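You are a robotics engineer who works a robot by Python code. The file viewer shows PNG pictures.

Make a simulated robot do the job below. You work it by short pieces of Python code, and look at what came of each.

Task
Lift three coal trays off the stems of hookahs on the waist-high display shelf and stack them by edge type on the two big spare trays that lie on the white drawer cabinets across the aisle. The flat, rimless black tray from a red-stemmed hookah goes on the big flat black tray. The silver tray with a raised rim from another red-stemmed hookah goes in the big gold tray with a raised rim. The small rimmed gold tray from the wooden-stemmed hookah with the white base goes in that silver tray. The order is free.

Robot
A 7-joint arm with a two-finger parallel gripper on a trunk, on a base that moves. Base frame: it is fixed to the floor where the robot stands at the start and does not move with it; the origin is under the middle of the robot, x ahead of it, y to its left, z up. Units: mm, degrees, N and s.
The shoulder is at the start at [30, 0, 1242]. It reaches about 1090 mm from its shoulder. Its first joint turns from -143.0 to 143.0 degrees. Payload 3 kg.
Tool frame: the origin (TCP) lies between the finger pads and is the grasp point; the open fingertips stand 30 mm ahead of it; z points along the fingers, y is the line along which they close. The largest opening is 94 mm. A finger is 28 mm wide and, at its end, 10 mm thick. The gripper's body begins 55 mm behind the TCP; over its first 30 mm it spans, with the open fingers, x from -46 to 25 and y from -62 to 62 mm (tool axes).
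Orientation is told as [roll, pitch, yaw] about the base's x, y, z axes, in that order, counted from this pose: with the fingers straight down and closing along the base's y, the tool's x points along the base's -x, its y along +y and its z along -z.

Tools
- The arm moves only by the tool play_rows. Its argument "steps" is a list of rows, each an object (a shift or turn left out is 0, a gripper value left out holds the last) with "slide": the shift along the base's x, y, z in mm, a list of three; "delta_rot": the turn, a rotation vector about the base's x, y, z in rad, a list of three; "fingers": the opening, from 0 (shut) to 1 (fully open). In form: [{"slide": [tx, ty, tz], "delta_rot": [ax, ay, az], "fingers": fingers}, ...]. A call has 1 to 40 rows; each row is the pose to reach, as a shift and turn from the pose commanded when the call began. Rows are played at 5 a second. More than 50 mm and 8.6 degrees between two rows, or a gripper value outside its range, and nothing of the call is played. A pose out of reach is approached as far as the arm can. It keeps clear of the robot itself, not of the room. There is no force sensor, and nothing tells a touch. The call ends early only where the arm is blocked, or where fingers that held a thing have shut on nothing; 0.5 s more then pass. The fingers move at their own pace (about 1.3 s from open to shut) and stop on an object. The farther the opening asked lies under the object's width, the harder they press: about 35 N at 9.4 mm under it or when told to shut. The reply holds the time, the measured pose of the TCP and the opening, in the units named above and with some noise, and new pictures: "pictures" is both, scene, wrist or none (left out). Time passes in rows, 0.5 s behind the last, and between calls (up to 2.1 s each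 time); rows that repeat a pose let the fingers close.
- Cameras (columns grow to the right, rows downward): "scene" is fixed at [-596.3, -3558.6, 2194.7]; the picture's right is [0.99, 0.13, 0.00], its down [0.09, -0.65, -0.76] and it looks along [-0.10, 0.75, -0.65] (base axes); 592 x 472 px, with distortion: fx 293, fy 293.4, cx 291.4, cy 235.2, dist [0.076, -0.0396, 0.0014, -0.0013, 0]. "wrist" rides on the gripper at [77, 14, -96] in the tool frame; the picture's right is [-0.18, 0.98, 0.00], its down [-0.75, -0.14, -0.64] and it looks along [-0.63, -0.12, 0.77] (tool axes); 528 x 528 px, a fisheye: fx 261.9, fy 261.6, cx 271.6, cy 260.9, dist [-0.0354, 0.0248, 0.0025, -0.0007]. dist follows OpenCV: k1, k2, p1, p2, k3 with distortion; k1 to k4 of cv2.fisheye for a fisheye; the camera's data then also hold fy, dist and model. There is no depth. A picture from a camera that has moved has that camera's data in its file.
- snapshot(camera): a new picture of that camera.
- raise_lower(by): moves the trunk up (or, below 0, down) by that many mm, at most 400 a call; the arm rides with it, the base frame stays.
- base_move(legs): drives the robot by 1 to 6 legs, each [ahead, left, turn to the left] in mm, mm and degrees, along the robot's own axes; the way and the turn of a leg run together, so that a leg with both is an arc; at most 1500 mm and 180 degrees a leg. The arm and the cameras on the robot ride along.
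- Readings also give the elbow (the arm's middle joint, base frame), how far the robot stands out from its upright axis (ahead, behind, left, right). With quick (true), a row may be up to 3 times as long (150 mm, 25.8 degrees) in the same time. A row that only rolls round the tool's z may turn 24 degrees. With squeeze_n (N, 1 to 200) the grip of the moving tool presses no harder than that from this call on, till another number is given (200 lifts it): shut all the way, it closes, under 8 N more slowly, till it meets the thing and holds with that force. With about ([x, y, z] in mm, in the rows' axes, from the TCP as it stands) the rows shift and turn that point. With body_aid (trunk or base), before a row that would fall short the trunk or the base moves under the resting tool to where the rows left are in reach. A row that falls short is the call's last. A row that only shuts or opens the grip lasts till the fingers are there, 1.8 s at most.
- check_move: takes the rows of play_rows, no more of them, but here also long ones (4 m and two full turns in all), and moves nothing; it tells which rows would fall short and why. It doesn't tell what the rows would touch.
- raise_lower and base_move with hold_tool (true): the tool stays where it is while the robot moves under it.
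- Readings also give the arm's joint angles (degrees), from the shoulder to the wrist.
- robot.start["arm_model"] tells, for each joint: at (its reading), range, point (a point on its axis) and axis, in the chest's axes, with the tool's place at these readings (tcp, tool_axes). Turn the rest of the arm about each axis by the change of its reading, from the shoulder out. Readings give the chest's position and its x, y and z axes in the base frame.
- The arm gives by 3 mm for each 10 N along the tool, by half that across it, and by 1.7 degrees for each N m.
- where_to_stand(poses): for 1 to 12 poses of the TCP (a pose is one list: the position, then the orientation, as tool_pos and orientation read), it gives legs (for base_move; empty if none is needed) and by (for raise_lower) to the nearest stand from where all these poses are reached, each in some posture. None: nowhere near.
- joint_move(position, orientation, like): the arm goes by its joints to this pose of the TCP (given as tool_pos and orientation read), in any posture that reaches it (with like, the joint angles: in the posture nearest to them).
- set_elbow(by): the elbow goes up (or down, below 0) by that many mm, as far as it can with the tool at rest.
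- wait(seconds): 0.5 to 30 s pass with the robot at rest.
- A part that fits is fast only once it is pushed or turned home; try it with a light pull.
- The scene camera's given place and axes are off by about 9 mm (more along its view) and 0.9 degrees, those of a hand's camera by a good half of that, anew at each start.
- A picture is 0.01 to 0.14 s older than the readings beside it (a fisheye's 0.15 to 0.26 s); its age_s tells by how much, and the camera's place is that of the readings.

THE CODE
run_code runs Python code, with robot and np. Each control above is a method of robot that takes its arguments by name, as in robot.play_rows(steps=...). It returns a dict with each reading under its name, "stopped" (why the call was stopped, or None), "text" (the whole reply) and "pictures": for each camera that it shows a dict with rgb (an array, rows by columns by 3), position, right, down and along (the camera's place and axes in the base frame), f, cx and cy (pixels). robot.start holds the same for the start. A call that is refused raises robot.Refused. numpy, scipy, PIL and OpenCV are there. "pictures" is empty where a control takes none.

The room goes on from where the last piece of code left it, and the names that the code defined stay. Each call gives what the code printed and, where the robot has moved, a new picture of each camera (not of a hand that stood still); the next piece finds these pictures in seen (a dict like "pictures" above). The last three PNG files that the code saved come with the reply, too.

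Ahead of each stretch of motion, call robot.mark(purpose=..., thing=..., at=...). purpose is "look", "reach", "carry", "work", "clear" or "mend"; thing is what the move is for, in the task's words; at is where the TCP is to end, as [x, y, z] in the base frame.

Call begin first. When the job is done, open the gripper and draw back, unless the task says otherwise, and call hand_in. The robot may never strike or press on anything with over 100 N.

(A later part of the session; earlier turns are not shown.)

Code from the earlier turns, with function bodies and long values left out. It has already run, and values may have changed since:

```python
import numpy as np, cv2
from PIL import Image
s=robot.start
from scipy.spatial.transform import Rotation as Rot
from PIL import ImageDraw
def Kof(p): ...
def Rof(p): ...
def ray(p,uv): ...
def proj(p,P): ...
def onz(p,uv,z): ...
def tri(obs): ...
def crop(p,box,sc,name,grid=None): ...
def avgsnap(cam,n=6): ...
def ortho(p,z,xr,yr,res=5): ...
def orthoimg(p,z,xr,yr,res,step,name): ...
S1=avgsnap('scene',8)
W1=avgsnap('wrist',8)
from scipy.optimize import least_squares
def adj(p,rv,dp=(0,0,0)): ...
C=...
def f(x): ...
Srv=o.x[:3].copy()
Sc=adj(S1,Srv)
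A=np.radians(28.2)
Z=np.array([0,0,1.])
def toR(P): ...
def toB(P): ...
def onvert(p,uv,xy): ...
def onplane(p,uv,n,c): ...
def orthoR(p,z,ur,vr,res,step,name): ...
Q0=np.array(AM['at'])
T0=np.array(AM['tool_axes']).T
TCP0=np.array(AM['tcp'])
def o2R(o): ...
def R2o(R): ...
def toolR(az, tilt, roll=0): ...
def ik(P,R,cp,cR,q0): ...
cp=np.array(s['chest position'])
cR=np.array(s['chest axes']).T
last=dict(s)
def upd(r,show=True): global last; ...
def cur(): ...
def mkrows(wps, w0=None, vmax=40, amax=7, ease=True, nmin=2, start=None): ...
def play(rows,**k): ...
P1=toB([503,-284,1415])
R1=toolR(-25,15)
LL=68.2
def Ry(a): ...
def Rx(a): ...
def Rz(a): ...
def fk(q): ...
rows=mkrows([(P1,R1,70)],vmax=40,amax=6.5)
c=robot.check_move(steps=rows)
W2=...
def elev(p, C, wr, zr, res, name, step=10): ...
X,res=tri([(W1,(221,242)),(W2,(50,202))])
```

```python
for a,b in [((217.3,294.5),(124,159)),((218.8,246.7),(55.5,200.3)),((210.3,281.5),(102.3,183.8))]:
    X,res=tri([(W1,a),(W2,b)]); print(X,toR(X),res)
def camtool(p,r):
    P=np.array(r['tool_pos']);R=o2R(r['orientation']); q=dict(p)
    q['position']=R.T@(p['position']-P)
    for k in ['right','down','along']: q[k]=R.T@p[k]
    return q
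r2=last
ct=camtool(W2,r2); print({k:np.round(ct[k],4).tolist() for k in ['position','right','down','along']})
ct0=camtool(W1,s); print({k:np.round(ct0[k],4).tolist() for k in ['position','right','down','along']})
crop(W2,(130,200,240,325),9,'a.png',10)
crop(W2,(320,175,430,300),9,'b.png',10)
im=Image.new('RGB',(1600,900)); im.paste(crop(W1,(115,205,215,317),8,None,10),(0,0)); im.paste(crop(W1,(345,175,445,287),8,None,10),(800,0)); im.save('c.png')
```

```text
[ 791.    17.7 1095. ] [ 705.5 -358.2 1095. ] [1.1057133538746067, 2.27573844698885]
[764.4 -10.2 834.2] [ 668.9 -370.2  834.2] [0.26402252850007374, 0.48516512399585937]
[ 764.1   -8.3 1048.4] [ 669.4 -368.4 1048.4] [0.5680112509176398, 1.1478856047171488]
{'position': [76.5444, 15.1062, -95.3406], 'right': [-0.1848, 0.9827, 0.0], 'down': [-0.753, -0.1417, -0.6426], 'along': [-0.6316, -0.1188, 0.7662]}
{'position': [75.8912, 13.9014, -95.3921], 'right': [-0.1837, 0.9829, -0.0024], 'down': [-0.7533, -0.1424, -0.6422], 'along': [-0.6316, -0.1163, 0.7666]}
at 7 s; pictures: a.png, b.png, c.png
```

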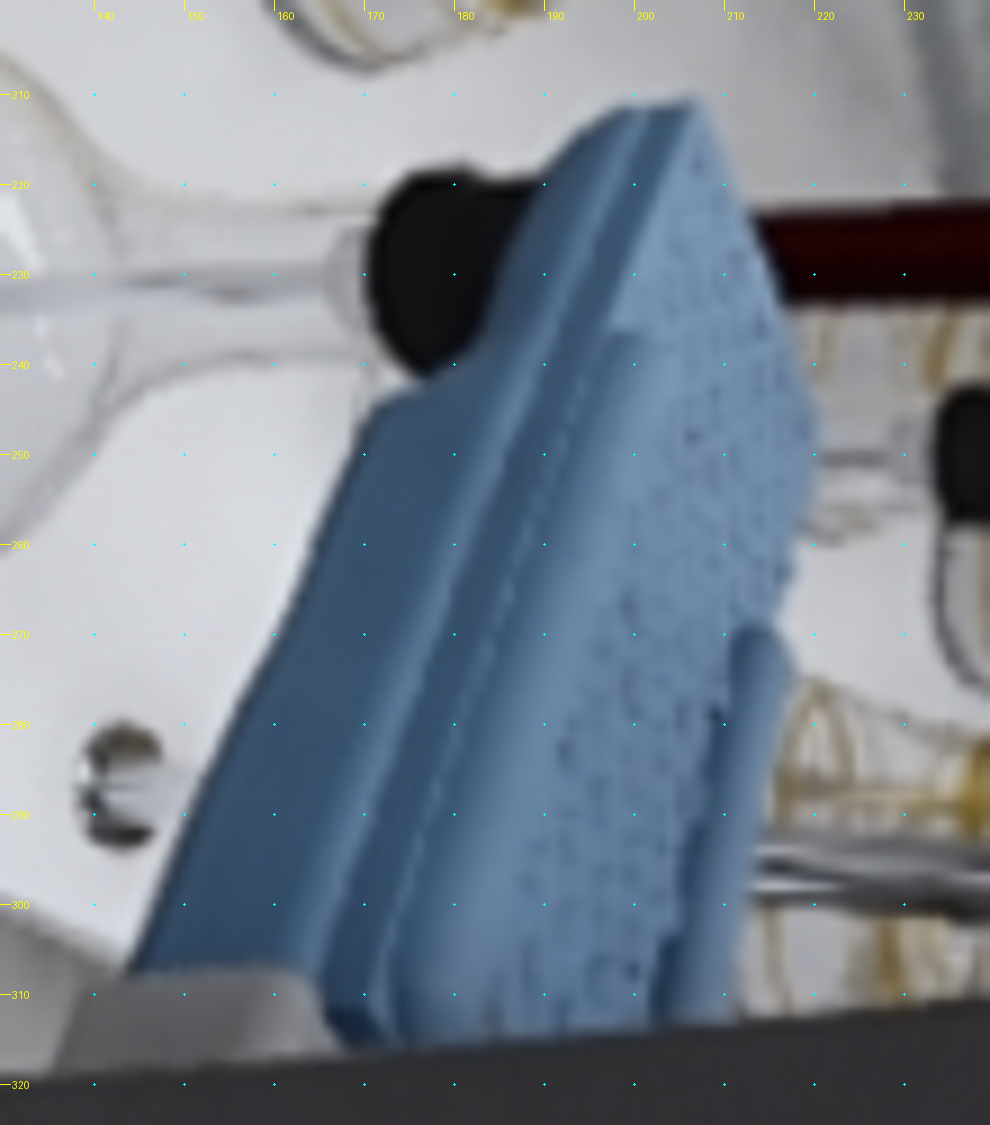

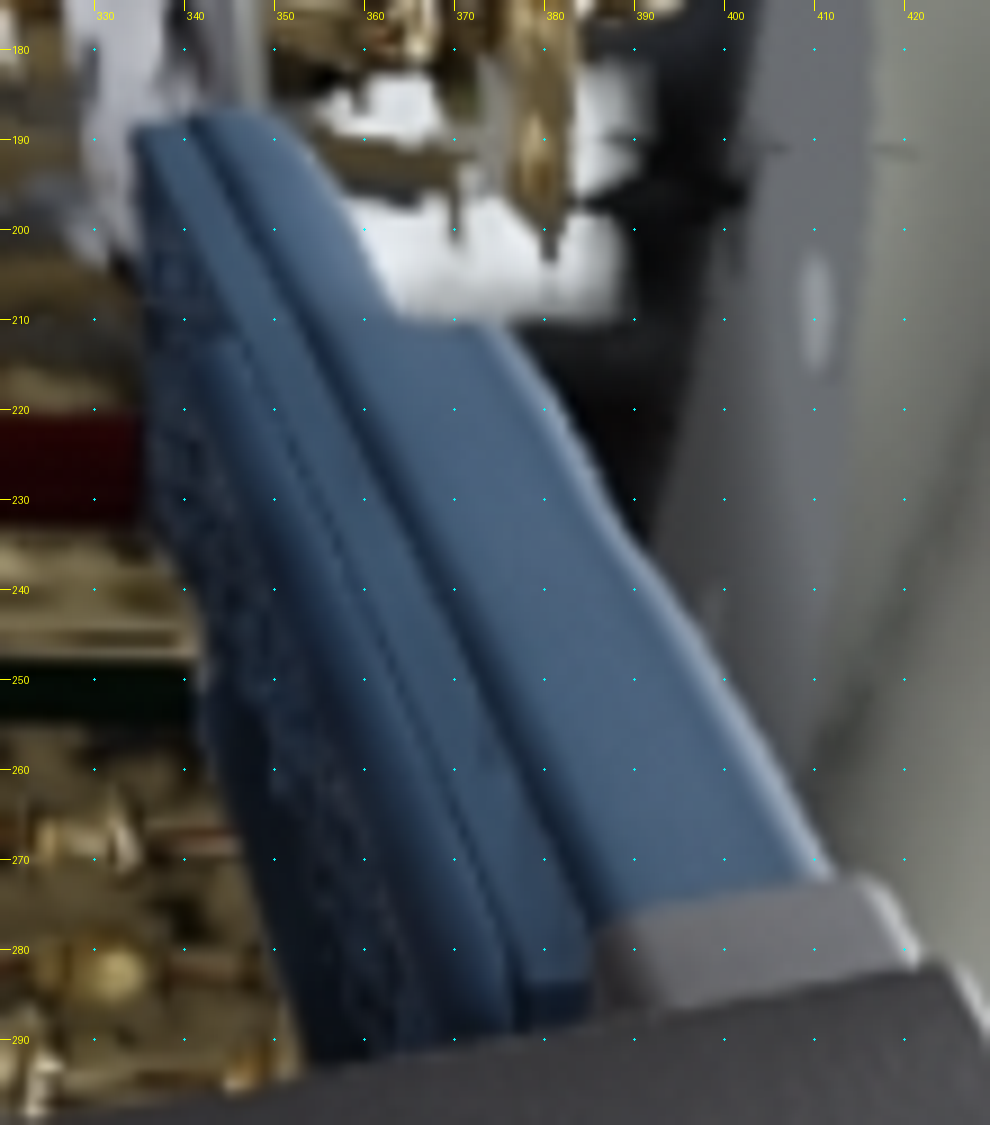

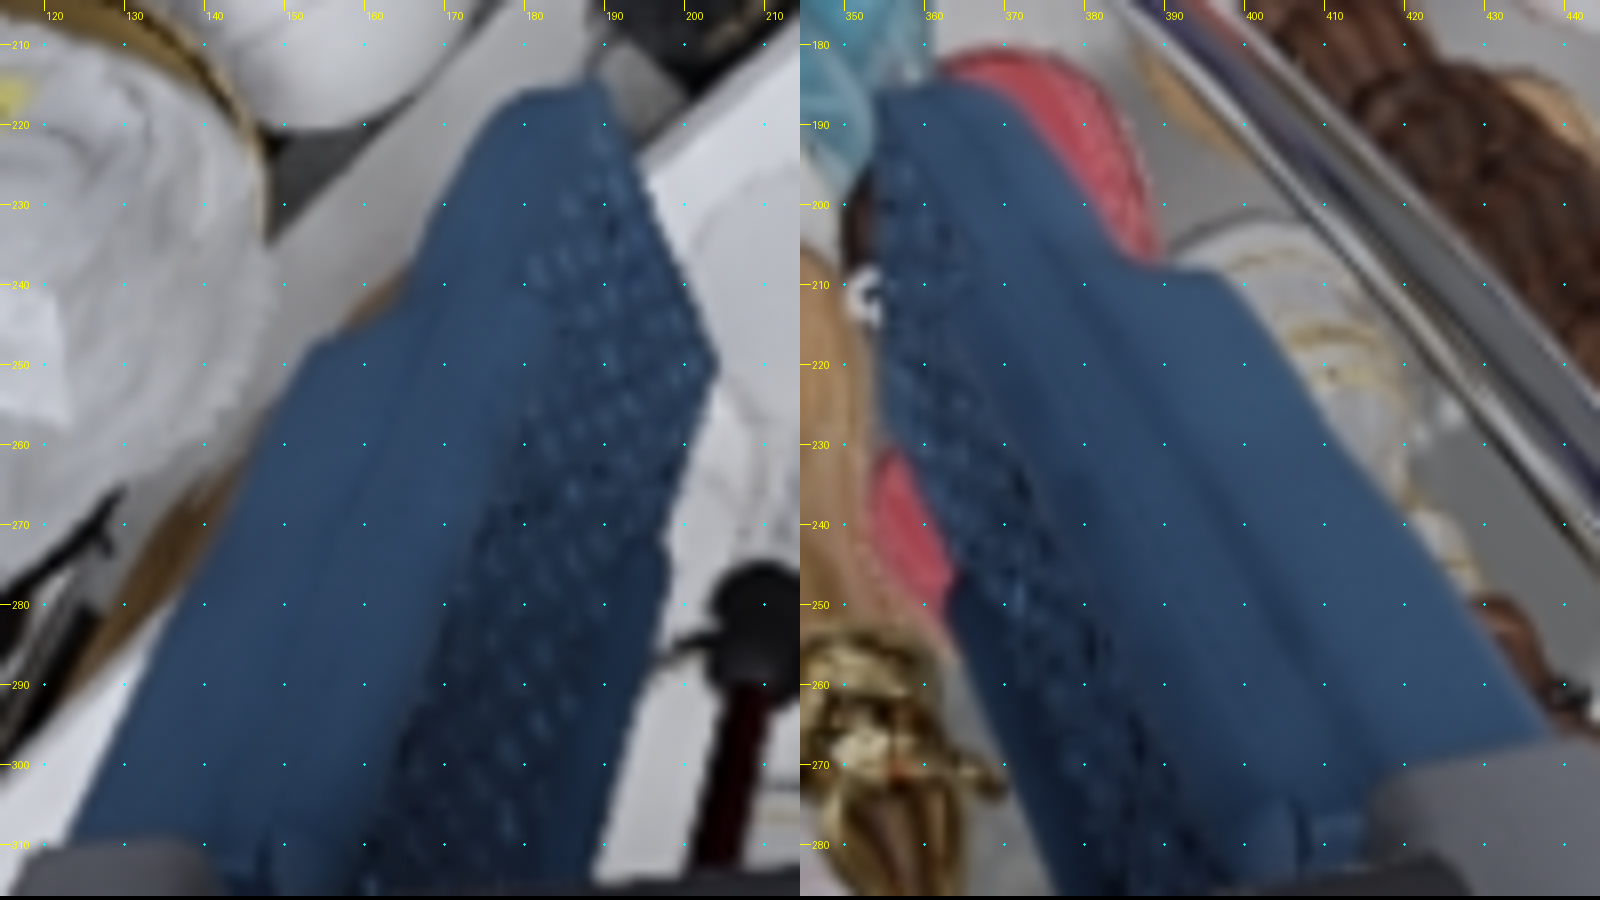

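```python
CT=dict(W2); CT['position']=np.array([76.6,14.4,-95.6]); CT['along']=np.array([-0.6316,-0.1184,0.7662]); CT['right']=np.array([-0.1843,0.9829,0]); CT['along']/=np.linalg.norm(CT['along']); CT['down']=np.cross(CT['along'],CT['right'])
FP=[([14,-35.65,30],(207,210)),([-14,-35.65,30],(220.5,246)),([14,35.65,30],(334.3,188.5)),([14,-47.1,30],(189.5,214)),([-14,-47.1,30],(204,250)),([14,47.1,30],(353.7,185.7)),([-14,47.1,30],(354,226))]
print(proj(CT,[a for a,b in FP])-[b for a,b in FP])
def f(x):
    c=adj(CT,x[:3],x[3:6]); return np.r_[x[:3]/np.radians(.3),x[3:6]/3,((proj(c,[a for a,b in FP])-[b for a,b in FP])/.8).ravel()]
o=least_squares(f,np.zeros(6),x_scale=[.01]*3+[1]*3); print(np.degrees(o.x[:3]).round(2).tolist(),o.x[3:],o.fun)
cc=adj(CT,o.x[:3],o.x[3:])
print(onplane(cc,[(207,210),(199,211.5),(191,218),(183.5,238),(171,244.5),(159,272),(144,307),(197,236),(201,212)],np.array([1.,0,0]),14))
print(onplane(cc,[(334.3,188.5),(348,187),(357,196),(363.5,210),(373,210),(390,236),(411,271)],np.array([1.,0,0]),14))
```

```text
[[-2.5  3.7]
 [-1.5  6.1]
 [-1.9  3.9]
 [-3.   3.6]
 [-1.8  4.9]
 [-0.8  4.2]
 [-0.4  6.2]]
[-0.05, -0.23, 0.05] [-0.6 -1.3 -2.8] [-0.2 -0.8  0.2 -0.2 -0.4 -0.9  0.1 -1.1  0.9  1.8 -1.1 -0.8 -0.5 -1.2  0.5  0.3 -0.2 -0.3  0.4  1.8]
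[[ 14.  -35.4  28.9]
 [ 14.  -40.5  29.2]
 [ 14.  -44.   23.2]
 [ 14.  -42.8   3.6]
 [ 14.  -48.8  -0.2]
 [ 14.  -48.4 -20.3]
 [ 14.  -48.6 -40.3]
 [ 14.  -35.1   3. ]
 [ 14.  -38.9  28. ]]
[[ 14.   35.9  29. ]
 [ 14.   43.6  28.9]
 [ 14.   45.4  17.3]
 [ 14.   44.5   3. ]
 [ 14.   48.9   2. ]
 [ 14.   49.3 -19. ]
 [ 14.   49.8 -39.8]]
at 7 s; pictures: none, as the robot has not moved
```

```python
CAL=o.x.copy()
def toolpose(p):
    R=Rof(p).T@Rof(CT); u_,_,v_=np.linalg.svd(R); R=u_@v_
    return p['position']-R@CT['position'],R
def fix(p,cal=None):
    cal=CAL if cal is None else cal
    P,R=toolpose(p); c=adj(CT,cal[:3],cal[3:6]); q=dict(p)
    q['position']=P+R@c['position']
    for k in ['right','down','along']: q[k]=R@c[k]
    return q
def hdir(az): a=np.radians(az)+A; return np.array([np.cos(a),np.sin(a),0])
Cs=toB([670,-369,0])
P2=Cs-137*hdir(-25)+1490*Z; R2=toolR(-25,40)
robot.mark(purpose='reach',thing='silver tray with a raised rim',at=(P2+55*R2[:,2]).tolist())
rows=mkrows([(P2,R2,30)],vmax=30,amax=6)
c=robot.check_move(steps=rows); print(c['text'])
if c['text'].startswith('every'):
    play(rows); W3=avgsnap('wrist',4); r3=last
    crop(W3,(200,20,440,290),5,'a.png',10)
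```

```text
every row is in reach
stopped: None | t 10.0 | tcp room [ 545.3 -312.4 1493. ] ori [50.2, -0.1, -87.0] w 29.3 
 q [3.3, 3.0, 0.6, 19.6, 6.2, 14.3, 80.3] elbow room [ 184.8 -115.4 1657.1] base [1.3, -2.0, -0.1] trunk [-194.0, 196.0] out [668.0, 293.0, 271.0, 266.0]
at 10 s; pictures: scene, wrist, a.png
```

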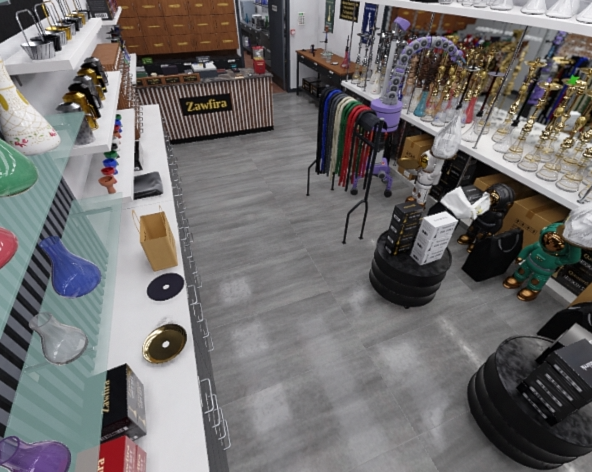

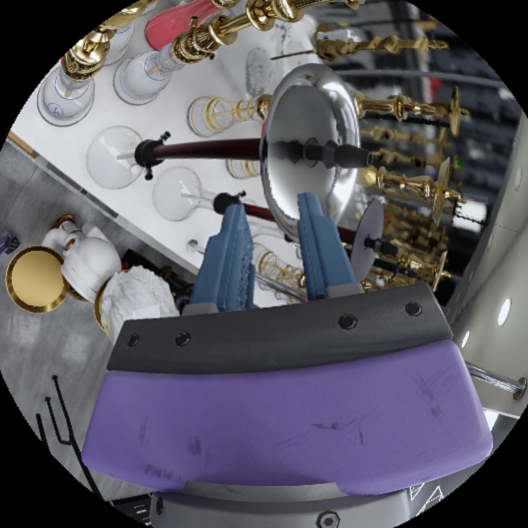

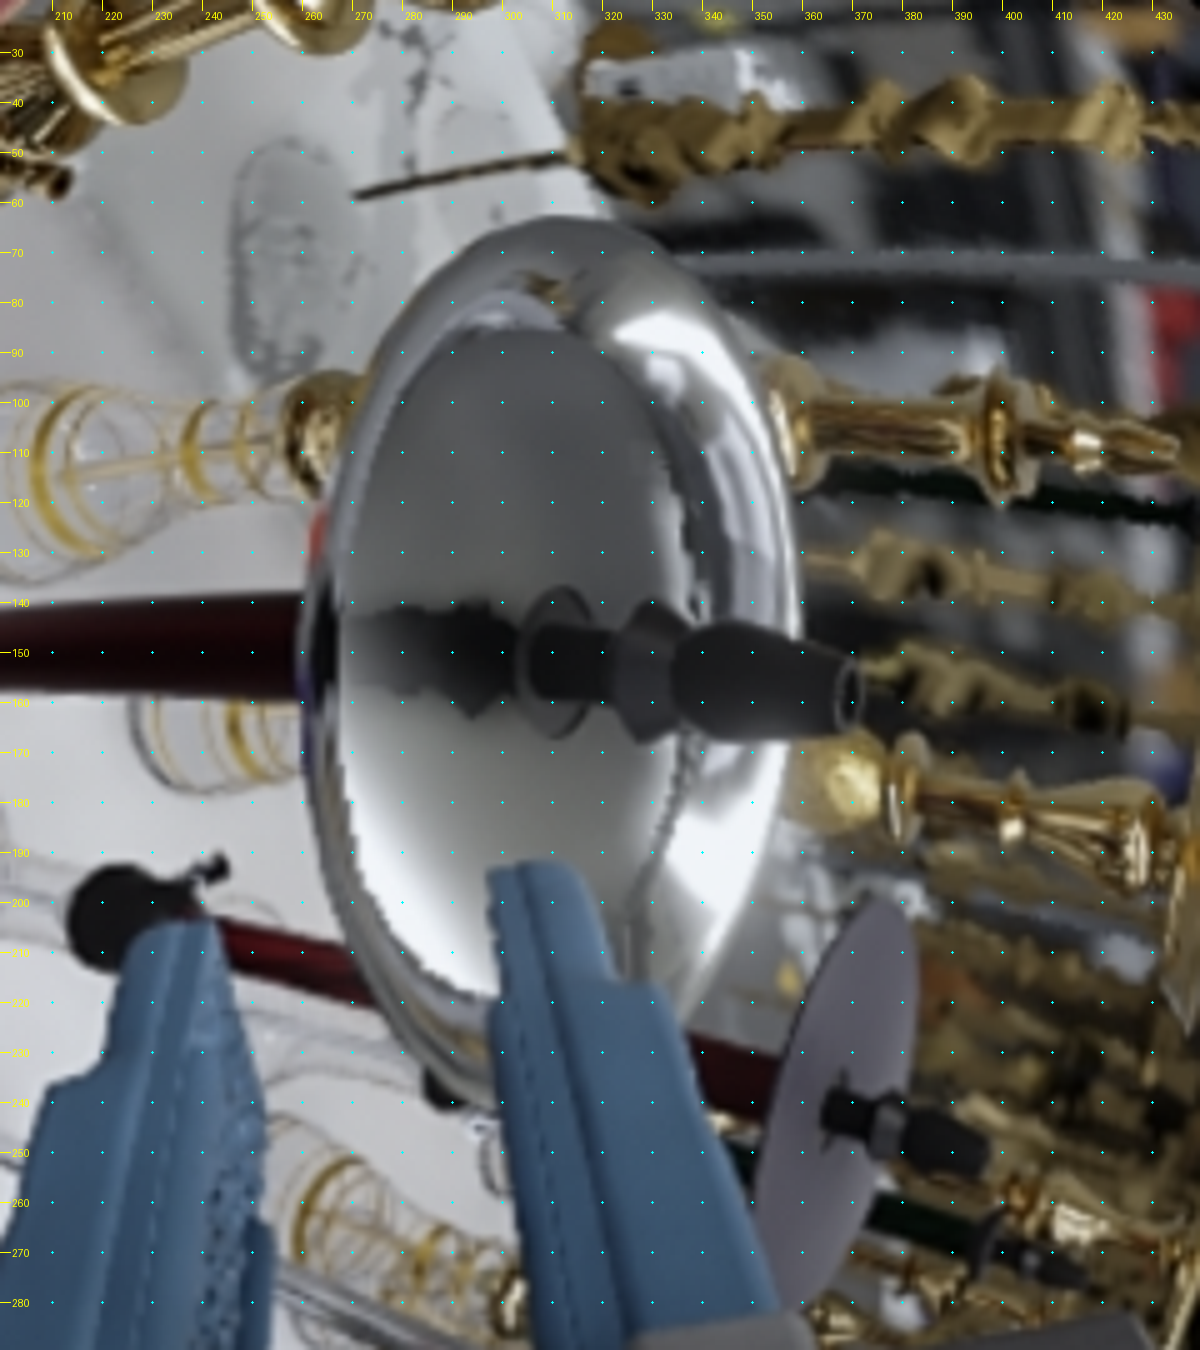

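```python
def circ(C,r,n=None,N=120):
    n=Z if n is None else np.array(n)/np.linalg.norm(n)
    a=np.cross(n,[0,1,0.]) if abs(n[1])<.9 else np.cross(n,[1,0,0.]); a/=np.linalg.norm(a); b=np.cross(n,a); t=np.linspace(0,2*np.pi,N+1)
    return np.array(C)+r*(np.cos(t)[:,None]*a+np.sin(t)[:,None]*b)
def cdist(p,C,r,uv,n=None):
    q=proj(p,circ(C,r,n,360)); uv=np.array(uv,float).reshape(-1,2)
    a=q[:-1];b=q[1:]; ab=b-a; out=[]
    for x in uv:
        t=np.clip(((x-a)*ab).sum(1)/np.maximum((ab*ab).sum(1),1e-12),0,1); d=x-(a+t[:,None]*ab); i=np.argmin((d*d).sum(1))
        out.append(np.linalg.norm(d[i])*np.sign(ab[i,0]*d[i,1]-ab[i,1]*d[i,0]))
    return np.array(out)
def overlay(p,box,sc,curves,name,grid=10):
    im=crop(p,box,sc,None,grid); d=ImageDraw.Draw(im)
    for c in curves:
        q=(proj(p,c)-box[:2]+.5)*sc
        for x,y in q: d.ellipse([x-1,y-1,x+1,y+1],fill=(255,0,0))
    if name: im.save(name)
    return im
rim3=[(311,62.5),(295,68),(280,83),(270,102),(262,130),(259,150),(260,175),(265,200),(275,221),(287,234),(297,240),(325,65.5),(340,79),(352,100),(358.5,125),(359.7,143),(356,178),(350,197),(337,222)]
flo3=[(303,85),(285,92),(275,108),(320,91),(331,110),(337,135),(335,180),(329,198),(282,213),(294,219.5)]
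hol3=[(312,136.5),(310.5,167),(302.7,152)]
rim2=[(335.5,66.3),(344,120),(347.3,165),(340,120),(342.5,150)]
bot2=[(321.3,88),(322,110),(323,135),(324.5,165),(327,190)]
crop(W2,(300,55,400,215),8,'c.png',10)
def fit_s(cal,show=True):
    a=fix(W2,cal);b=fix(W3,cal)
    def f(x):
        return np.r_[cdist(b,x[:3],x[3],rim3),cdist(a,x[:3],x[3],rim2),cdist(b,[x[0],x[1],x[4]],x[5],flo3)*.5,cdist(a,[x[0],x[1],x[4]-1.5],x[5]+.6,bot2),cdist(b,[x[0],x[1],x[4]],x[6],hol3)]
    o=least_squares(f,[Cs[0],Cs[1],1445,85,1430,66,15]); 
    if show: print(toR(o.x[:3]),o.x[3:],o.fun)
    return o.x
fit_s(np.zeros(6)); xs=fit_s(CAL)
print([toR(tri([(fix(W2,c),(386,145.5)),(fix(W3,c),(369.5,158.5))])[0]) for c in (np.zeros(6),CAL)])
cv=[circ(xs[:3],xs[3]),circ([xs[0],xs[1],xs[4]],xs[5]),circ([xs[0],xs[1],xs[4]],xs[6],N=30)]
overlay(fix(W3),(220,50,400,260),6,cv,'a.png')
print(proj(cc,[[14,-14.65,30],[14,14.65,30],[-14,-14.65,30]]))
crop(W3,(0,60,240,320),5,'b.png',10)
```

```text
[ 664.7 -363.1 1445.4] [  83.  1431.    64.    14.4] [ 0.  -0.4 -0.6 -0.8 -0.3  0.8  0.7  0.8 -0.1 -1.  -0.7 -0.  -0.9 -0.3  0.2  0.2  0.4  0.2  0.4  2.3 -0.2 -0.3 -0.2 -0.4 -0.1  0.3 -0.6 -0.3 -1.6
 -1.8 -0.4  0.5  0.8  0.9  0.4 -1.1 -0.7  0.4  0.9  0.5  0.2 -1.1]
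[ 663.  -365.1 1445. ] [  84.  1430.4   64.8   14.6] [ 0.  -0.3 -0.5 -0.6 -0.2  0.8  0.8  0.8 -0.2 -1.1 -0.8 -0.1 -1.  -0.3  0.3  0.3  0.6  0.3  0.5  2.  -0.1 -0.2 -0.2 -0.3 -0.1  0.3 -0.6 -0.3 -1.6
 -1.8 -0.4  0.6  0.8  0.9  0.4 -1.1 -0.6  0.4  0.9  0.5  0.2 -1. ]
[array([ 664.6, -362.1, 1489.1]), array([ 663.1, -364.1, 1489.2])]
[[242.5 202. ]
 [295.4 193.1]
 [253.8 242.1]]
at 10 s; pictures: c.png, a.png, b.png
```

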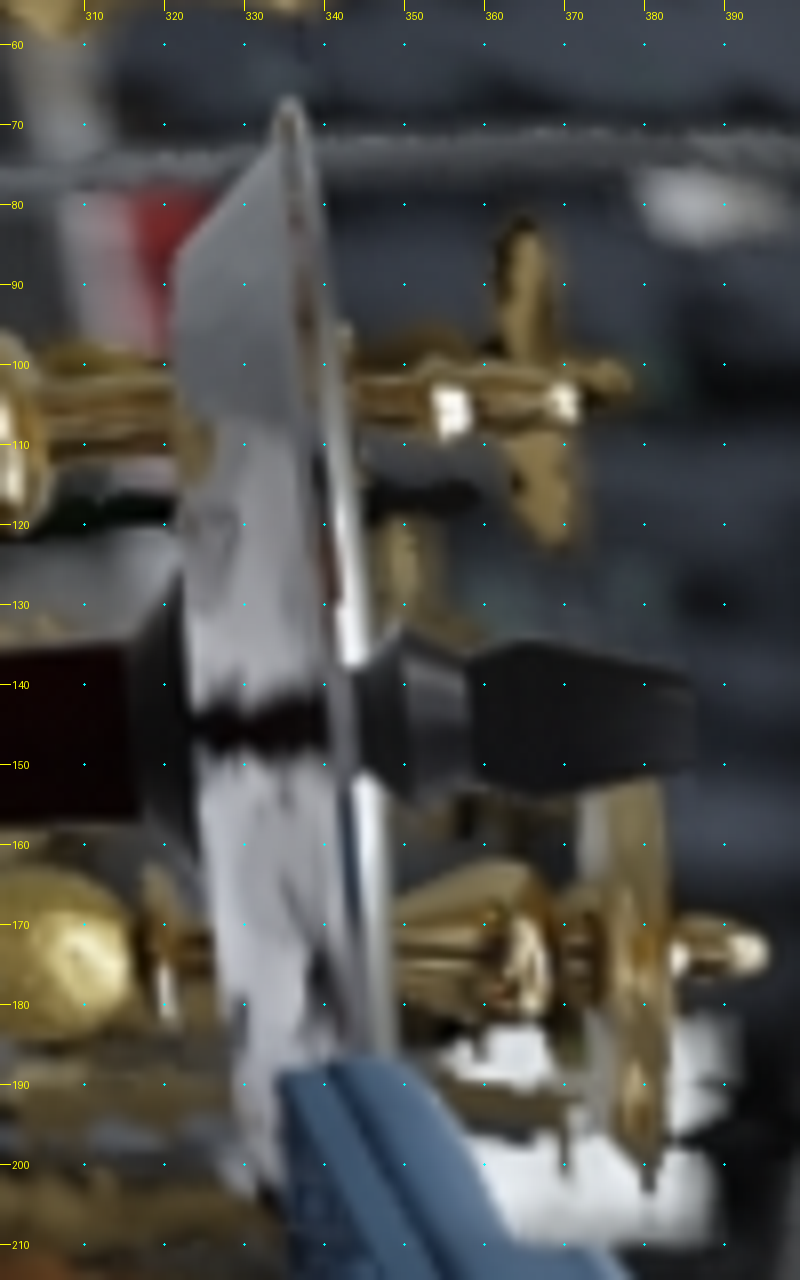

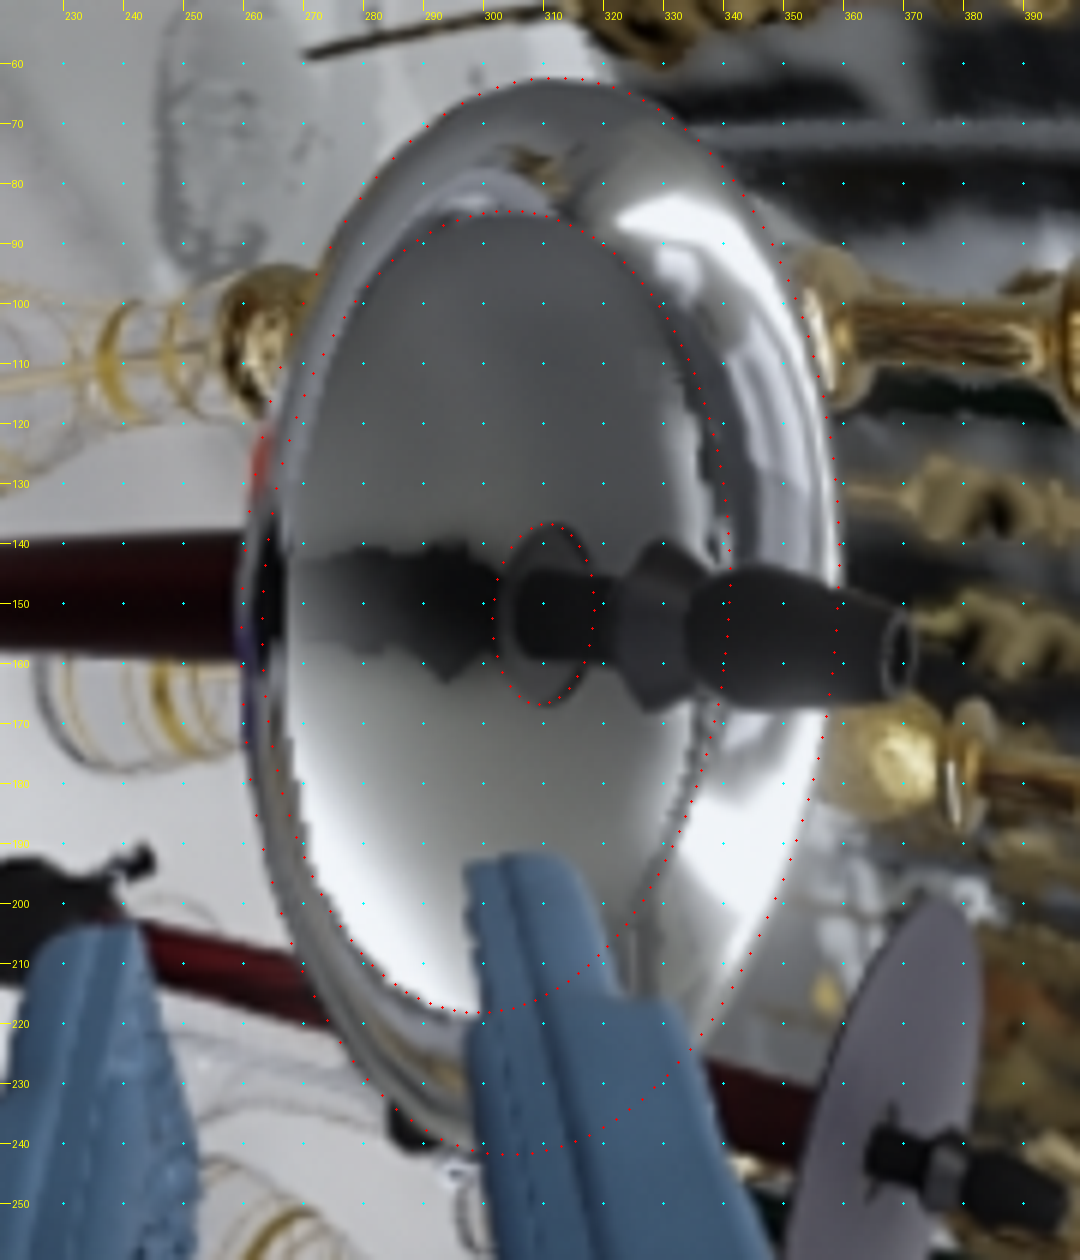

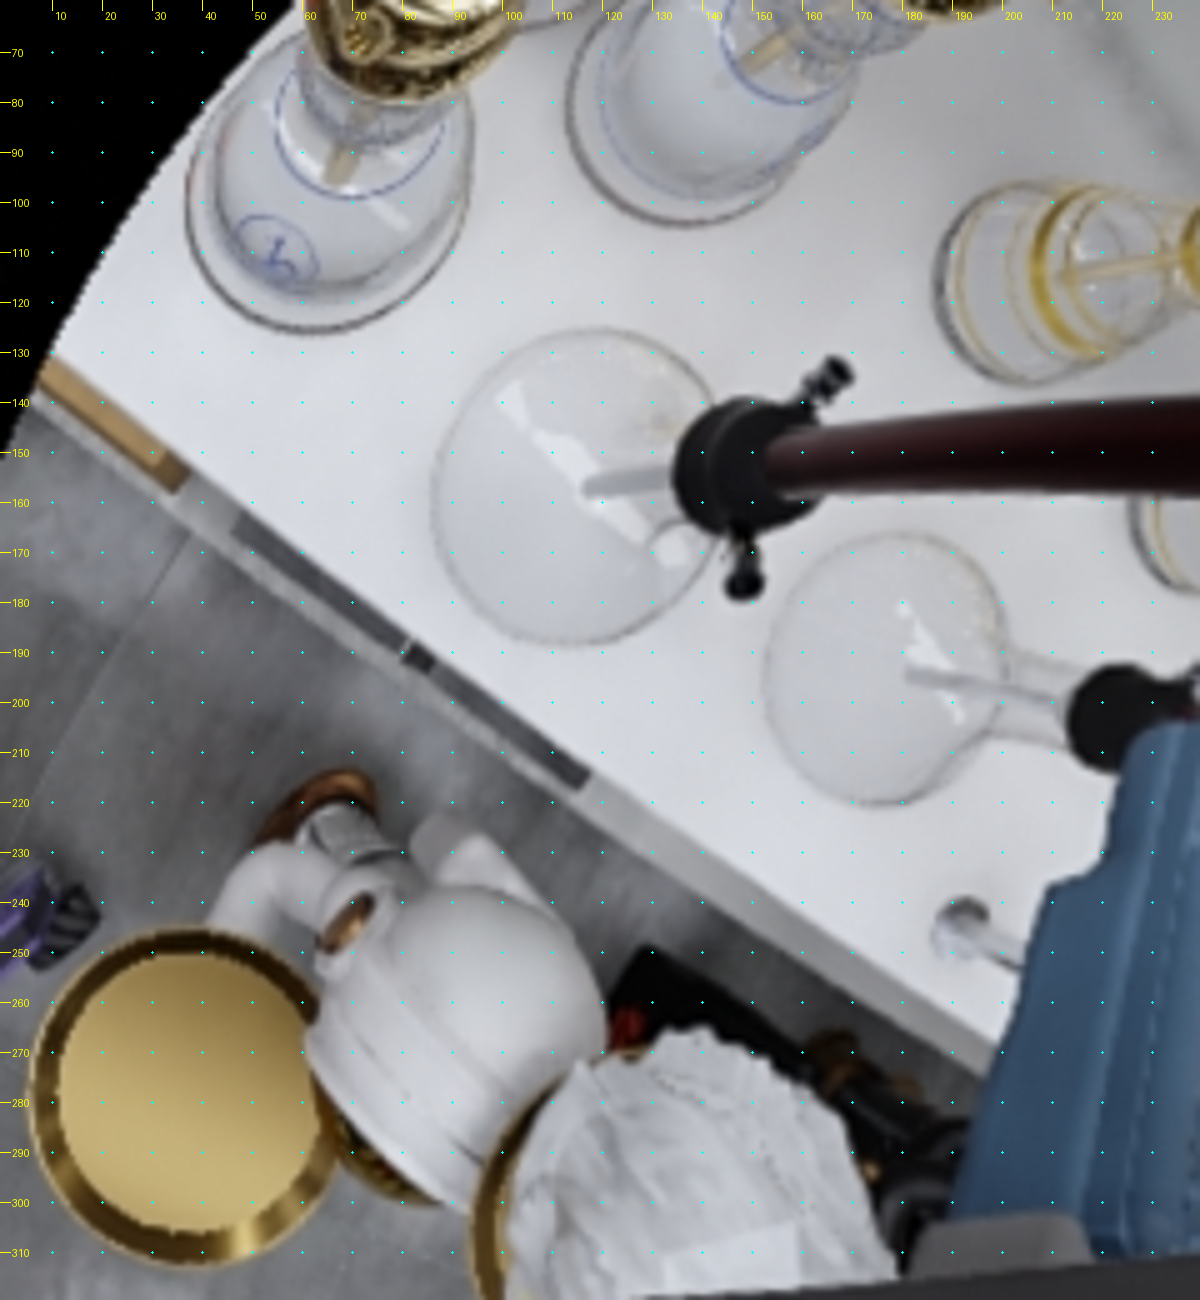

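```python
views={'S':S1,'1':W1,'2':W2,'3':W3}
OB={n:{'S':C[n][0],'1':C[n][1]} for n in C if n!='hub'}
OB['figtray']['3']=(37,278.5); OB['bl']['3']=(65,97)
OB.update({'ds':{'1':(218.8,246.7),'2':(55.5,200.3),'3':(117.5,157.3)},'hub':{'1':(210.3,281.5),'2':(102.3,183.8),'3':(146.3,153)},
'top':{'2':(385.5,145.5),'3':(369.3,158.3)},'pole2':{'2':(143,287),'3':(191.7,245.5),'S':(473.9,147.2)},
'bds':{'2':(124.5,233),'3':(181.5,194.3)},'bh':{'3':(367,241.5),'S':(496,73.3)},'port':{'1':(217.5,296),'2':(125,158),'3':(167,134.3)},
'bulge':{'2':(350,144.3),'3':(329,154)}})
FP+= [([14,-14.65,30],(242.5,203)),([14,14.65,30],(296.7,193.3)),([-14,-14.65,30],(252.7,240.5))]
nm=list(OB); ix={n:i for i,n in enumerate(nm)}
X0=np.array([tri([(Sc if k=='S' else fix(views[k]),uv) for k,uv in OB[n].items()])[0] for n in nm])
def mkv(x):
    vs={'S':adj(S1,x[6:9],x[9:12])}
    for i,k in enumerate('123'): vs[k]=adj(fix(views[k],x[:6]),x[12+6*i:15+6*i],x[15+6*i:18+6*i])
    return vs
def f(x):
    vs=mkv(x); X=x[33:].reshape(-1,3); hw=x[30]
    r=[x[:3]/np.radians(.3),x[3:6]/3,x[6:9]/np.radians(.6),x[9:12]/6,[(hw-13.5)/1]]
    for i in range(3): r+=[x[12+6*i:15+6*i]/np.radians(.1),x[15+6*i:18+6*i]/.5]
    c=adj(CT,x[:3],x[3:6]); r.append(((proj(c,[[a[0]/14*hw,a[1],a[2]] for a,b in FP])-[b for a,b in FP])/1.).ravel())
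    for k in vs:
        ns=[n for n in nm if k in OB[n]]; r.append(((proj(vs[k],X[[ix[n] for n in ns]])-[OB[n][k] for n in ns])/.6).ravel())
    g=lambda n:X[ix[n]]
    r.append([g('foot')[2]/5]); r.append((g('pole')-g('polelow'))[:2]/2)
    r.append([(g('pole')-g(n))[2]/5 for n in ['teal','gl','bl','pole2']])
    for n in ['ds','hub','bulge']: r.append((g('top')-g(n))[:2]/.3)
    r.append((g('bh')-g('bds'))[:2]/.5)
    Cc=np.r_[g('top')[:2],x[31]]
    r.append(cdist(vs['3'],Cc,x[32],rim3)/1.); r.append(cdist(vs['2'],Cc,x[32],rim2)/1.)
    return np.concatenate(r)
x0=np.r_[CAL,Srv,np.zeros(21),13.5,1445,84,X0.ravel()]
o=least_squares(f,x0,x_scale=np.r_[([.01]*3+[2]*3)*5,1,1,1,[3]*X0.size],loss='soft_l1')
x=o.x; print(o.cost,np.degrees(x[:3]).round(2).tolist(),x[3:6],np.degrees(x[6:9]).round(2).tolist(),x[9:12],x[30:33]); print([(np.degrees(x[12+6*i:15+6*i]).round(2).tolist(),x[15+6*i:18+6*i]) for i in range(3)])
XB=dict(zip(nm,x[33:].reshape(-1,3)))
for n in nm: print(n,toR(XB[n]))
xBA=x.copy()
```

```text
17.9101189466637 [-0.18, -0.07, 0.18] [-1.5 -1.5 -2.6] [-0.82, 0.35, -0.32] [ 0.1  1.3 -1.2] [  13.2 1445.2   83.9]
[([-0.02, 0.0, 0.0], array([-0., -0.,  0.])), ([0.01, 0.03, -0.05], array([-0.1, -0.3,  0.1])), ([0.03, -0.09, 0.03], array([ 0.2,  0.3, -0. ]))]
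pole [595.2 303.1 808.8]
polelow [594.5 303.   70.1]
foot [-474.2  148.8   -2.1]
estop [ 62.5 -90.1 400.9]
teal [710.9 213.5 809.3]
gl [675.5  36.1 809.4]
bl [ 694.  -136.4  810.6]
figtray [ 169.4 -403.   529.2]
ds [ 663.6 -365.   846.6]
hub [ 663.7 -364.9 1056.8]
top [ 663.6 -365.  1488.9]
pole2 [ 600.1 -783.5  804.8]
bds [ 707.  -608.5  841.2]
bh [ 707.  -608.5 1431.6]
port [ 703.8 -357.2 1103.5]
bulge [ 663.6 -365.  1450.6]
at 10 s; pictures: none, as the robot has not moved
```

```python
CAL=xBA[:6].copy(); Srv=xBA[6:9].copy(); Sdp=xBA[9:12].copy(); Sc=adj(S1,Srv,Sdp); cc=adj(CT,CAL[:3],CAL[3:])
vs=mkv(xBA); Cs=np.r_[XB['top'][:2],0]
def prof(p,uv,C):
    X=onvert(p,uv,C[:2]); return round(float(np.linalg.norm((X-C)[:2])),1),round(float(X[2]),1)
print([prof(vs['2'],uv,Cs) for uv in [(321.3,86),(328,78.3),(334,72),(335.8,66.3),(349.5,132.5),(364,134.5)]])
Rg=toolR(-25,38); Pg=Cs-91.3*hdir(-25)+1452.8*Z
robot.mark(purpose='reach',thing='silver tray with a raised rim',at=Pg.tolist())
play(mkrows([(Pg,Rg,24)],vmax=15,amax=4)); print(toR(Pg))
W4=avgsnap('wrist',4); r4=last; p=fix(W4); print(toR(toolpose(W4)[0]))
overlay(p,(190,50,400,300),5,[circ(Cs+1445.2*Z,84),circ(Cs+1430.5*Z,14.6,N=30),circ(Cs+1488.9*Z,6,N=12)],'a.png')
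```

```text
[(65.3, 1428.0), (73.0, 1435.9), (79.2, 1442.7), (85.0, 1445.3), (13.5, 1451.2), (11.1, 1466.4)]
stopped: None | t 11.6 | tcp room [ 580.  -325.6 1452.2] ori [51.7, 0.0, -86.5] w 23.2 
 q [2.2, 4.7, 1.0, 20.2, 6.7, 11.3, 79.1] elbow room [ 217.5 -133.3 1633.4] base [1.3, -2.0, -0.1] trunk [-194.0, 196.0] out [704.0, 293.0, 271.0, 266.0]
[ 580.9 -326.4 1452.8]
[ 581.9 -327.2 1451.7]
at 12 s; pictures: scene, wrist, a.png
```

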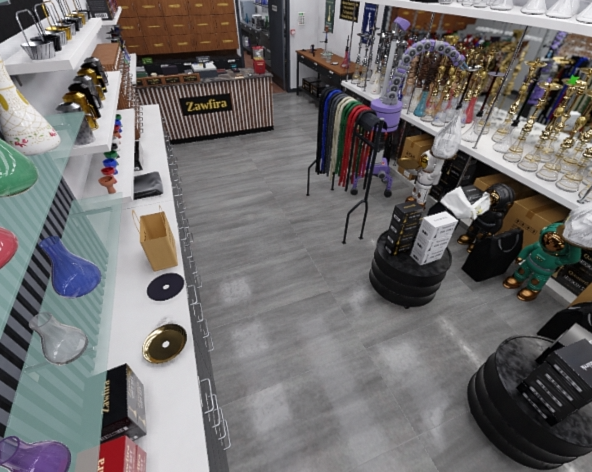

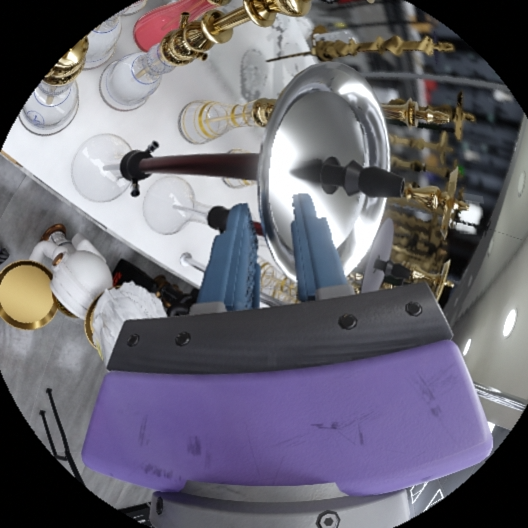

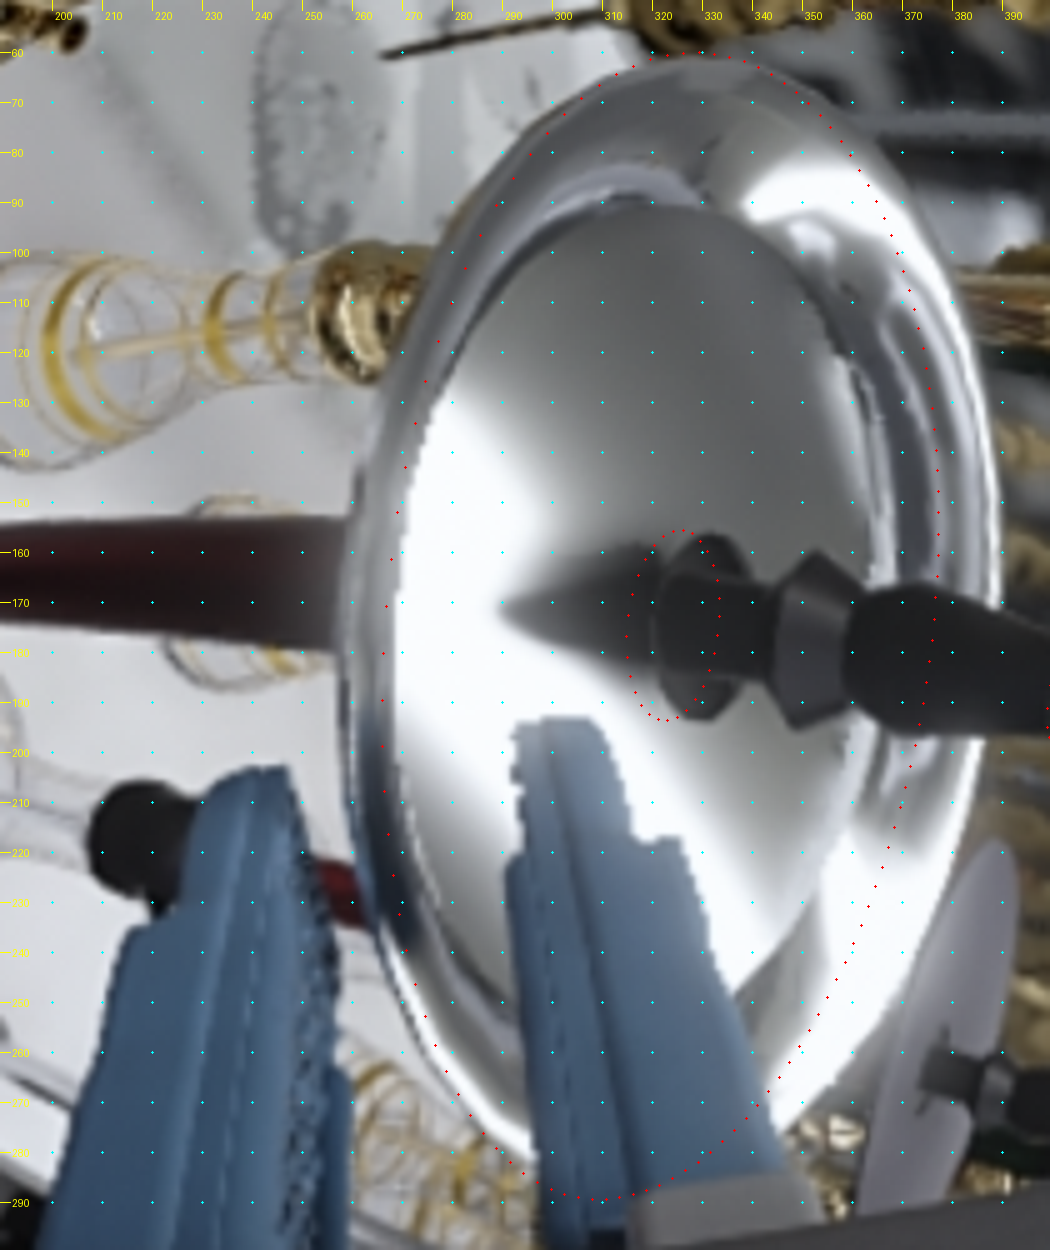

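```python
rim4=[(330,60.5),(310,66),(295,77),(280,96),(268,123),(261,146),(257,175),(258,205),(263,232),(274,259),(286,275),(294,280.5),(350,65),(368,82),(381,110),(388,140),(389.7,160),(385.5,200),(379,225),(369,247),(347,276)]
hol4=[(331.5,156.3),(329.5,193.7),(320.5,175)]
def fit_tilt(p,rim,R,C0,hole=None,rh=14.6,dh=14.7):
    def f(x):
        n=np.array([x[3],x[4],1]); n/=np.linalg.norm(n)
        r=cdist(p,x[:3],R,rim,n)
        if hole: r=np.r_[r,cdist(p,x[:3]-dh*n,rh,hole,n)]
        return r
    o=least_squares(f,np.r_[C0,0,0],x_scale=[1,1,1,.01,.01]); n=np.array([o.x[3],o.x[4],1]); n/=np.linalg.norm(n)
    return o.x[:3],n,o.fun
p=fix(W4); Ct,n,res=fit_tilt(p,rim4,84,Cs+1445*Z,hol4); print(toR(Ct),np.degrees(n@hdir(-25)),np.degrees(n@hdir(65)),res)
Ct3,n3,res=fit_tilt(fix(W3),rim3,84,Cs+1445*Z,hol3); print(toR(Ct3),np.degrees(n3@hdir(-25)),np.degrees(n3@hdir(65)),res)
print(proj(p,[XB[k] for k in ['top','bulge','hub','ds','port','bh']]))
P,R=toolpose(W4)
e=-(hdir(-25)-n*(n@hdir(-25))); e/=np.linalg.norm(e)
for r_,z_ in [(84,0),(77,-1.7),(65,-14.7),(50,-14.7),(60,0),(15,-14.7)]: print(r_,z_,R.T@(Ct+e*r_+n*z_-P))
W4b=avgsnap('wrist',3)
overlay(fix(W4b),(190,50,420,300),5,[circ(Ct,84,n),circ(Ct-14.7*n,14.6,n,N=30),circ(Cs+1488.9*Z,6,N=12),circ(Cs+1450.6*Z,13,N=24)],'a.png')
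```

```text
[ 664.9 -365.9 1448.7] -6.418231461739436 3.427708178352259 [ 0.4 -0.6 -0.8 -0.6 -0.7  0.4  1.1  0.9  0.7  0.1 -0.4 -1.4  1.5  0.6 -1.1 -1.1 -0.6 -0.5  0.3  0.5  1.3 -0.2 -0.3 -0.9]
[ 664.  -366.4 1444.2] -0.6054466013834582 0.03288221530312876 [ 0.6  0.1 -0.4 -0.7 -0.4  0.6  0.6  0.8  0.1 -0.6 -0.2  0.4 -0.8 -0.5 -0.1 -0.1  0.1 -0.1  0.4  0.6  0.3 -1. ]
[[401.  188.2]
 [349.3 178.4]
 [132.4 165.6]
 [104.4 167.3]
 [153.6 144.3]
 [376.4 264.1]]
84 0 [-0.6 -4.7 14. ]
77 -1.7 [-0.7 -1.  20.2]
65 -14.7 [-1.5 -1.7 37.8]
50 -14.7 [-1.5  8.9 48.5]
60 0 [-0.6 12.2 31.1]
15 -14.7 [-1.5 33.5 73.3]
at 12 s; pictures: a.png
```

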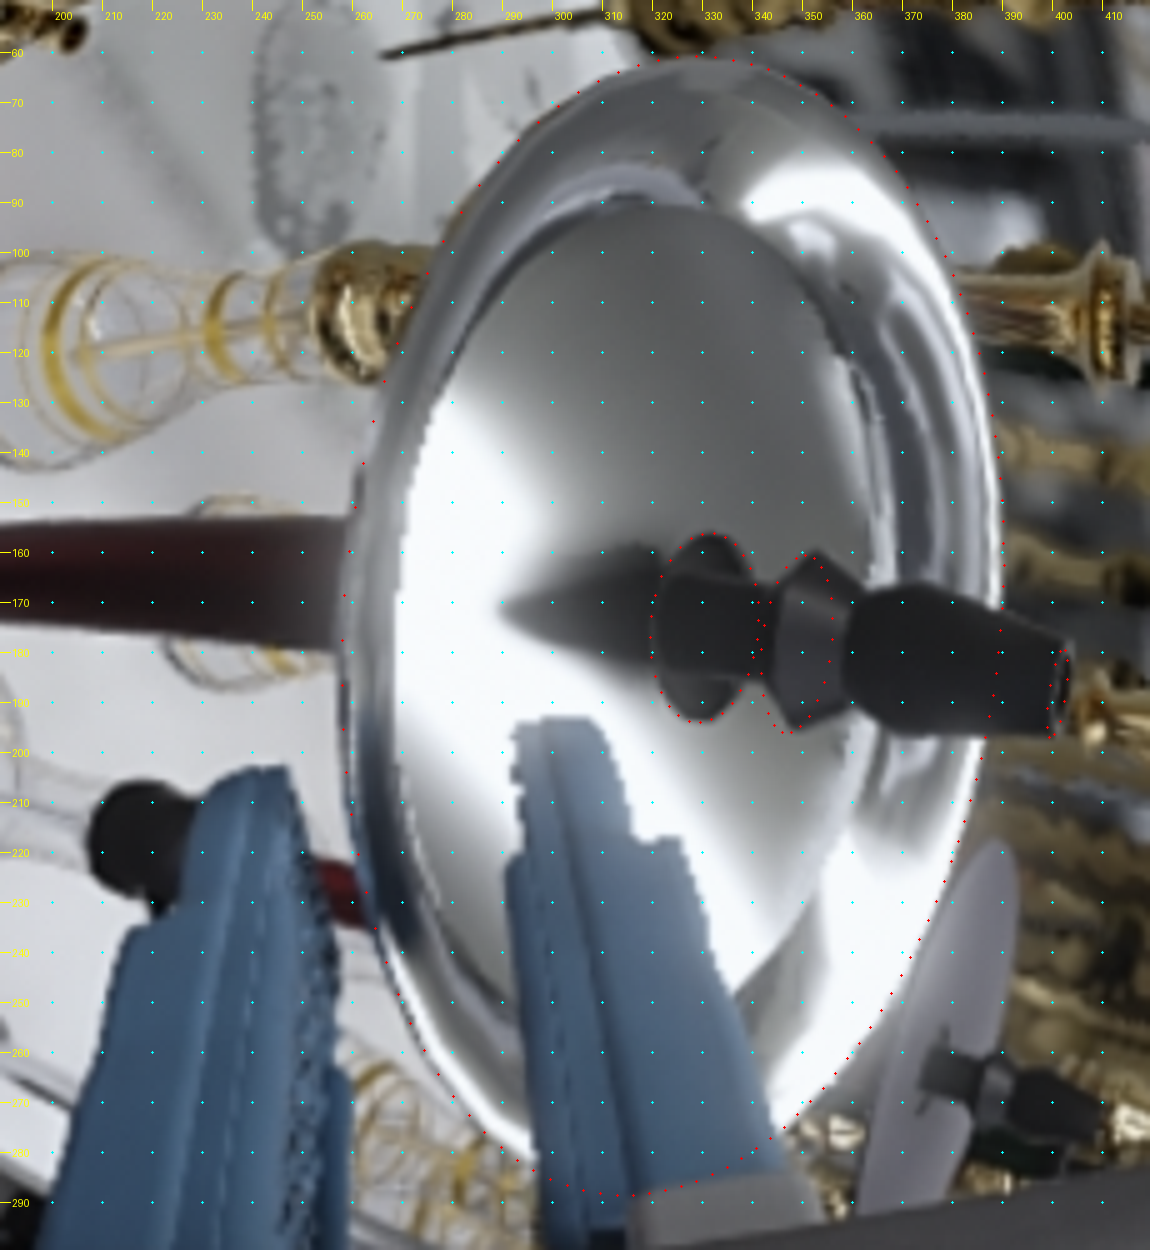

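```python
P,R=cur()
d=(1.5*R[:,1]).tolist()
play([{'slide':d,'fingers':0.12},{'slide':d,'fingers':0},{'slide':d,'fingers':0},{'slide':d,'fingers':0}],squeeze_n=15)
W5=avgsnap('wrist',4); r5=last
overlay(fix(W5),(190,50,420,300),5,[circ(Cs+1445.2*Z,84),circ(Cs+1430.5*Z,14.6,N=30),circ(Cs+1488.9*Z,6,N=12)],'a.png')
```

```text
stopped: None | t 13.3 | tcp room [ 581.2 -325.4 1454.5] ori [52.5, 0.3, -86.5] w 13.5 
 q [2.1, 4.7, 1.2, 20.2, 6.8, 11.0, 78.9] elbow room [ 215.4 -136.5 1633.8] base [1.3, -2.0, -0.1] trunk [-194.0, 196.0] out [701.0, 293.0, 271.0, 266.0]
at 13 s; pictures: scene, wrist, a.png
```

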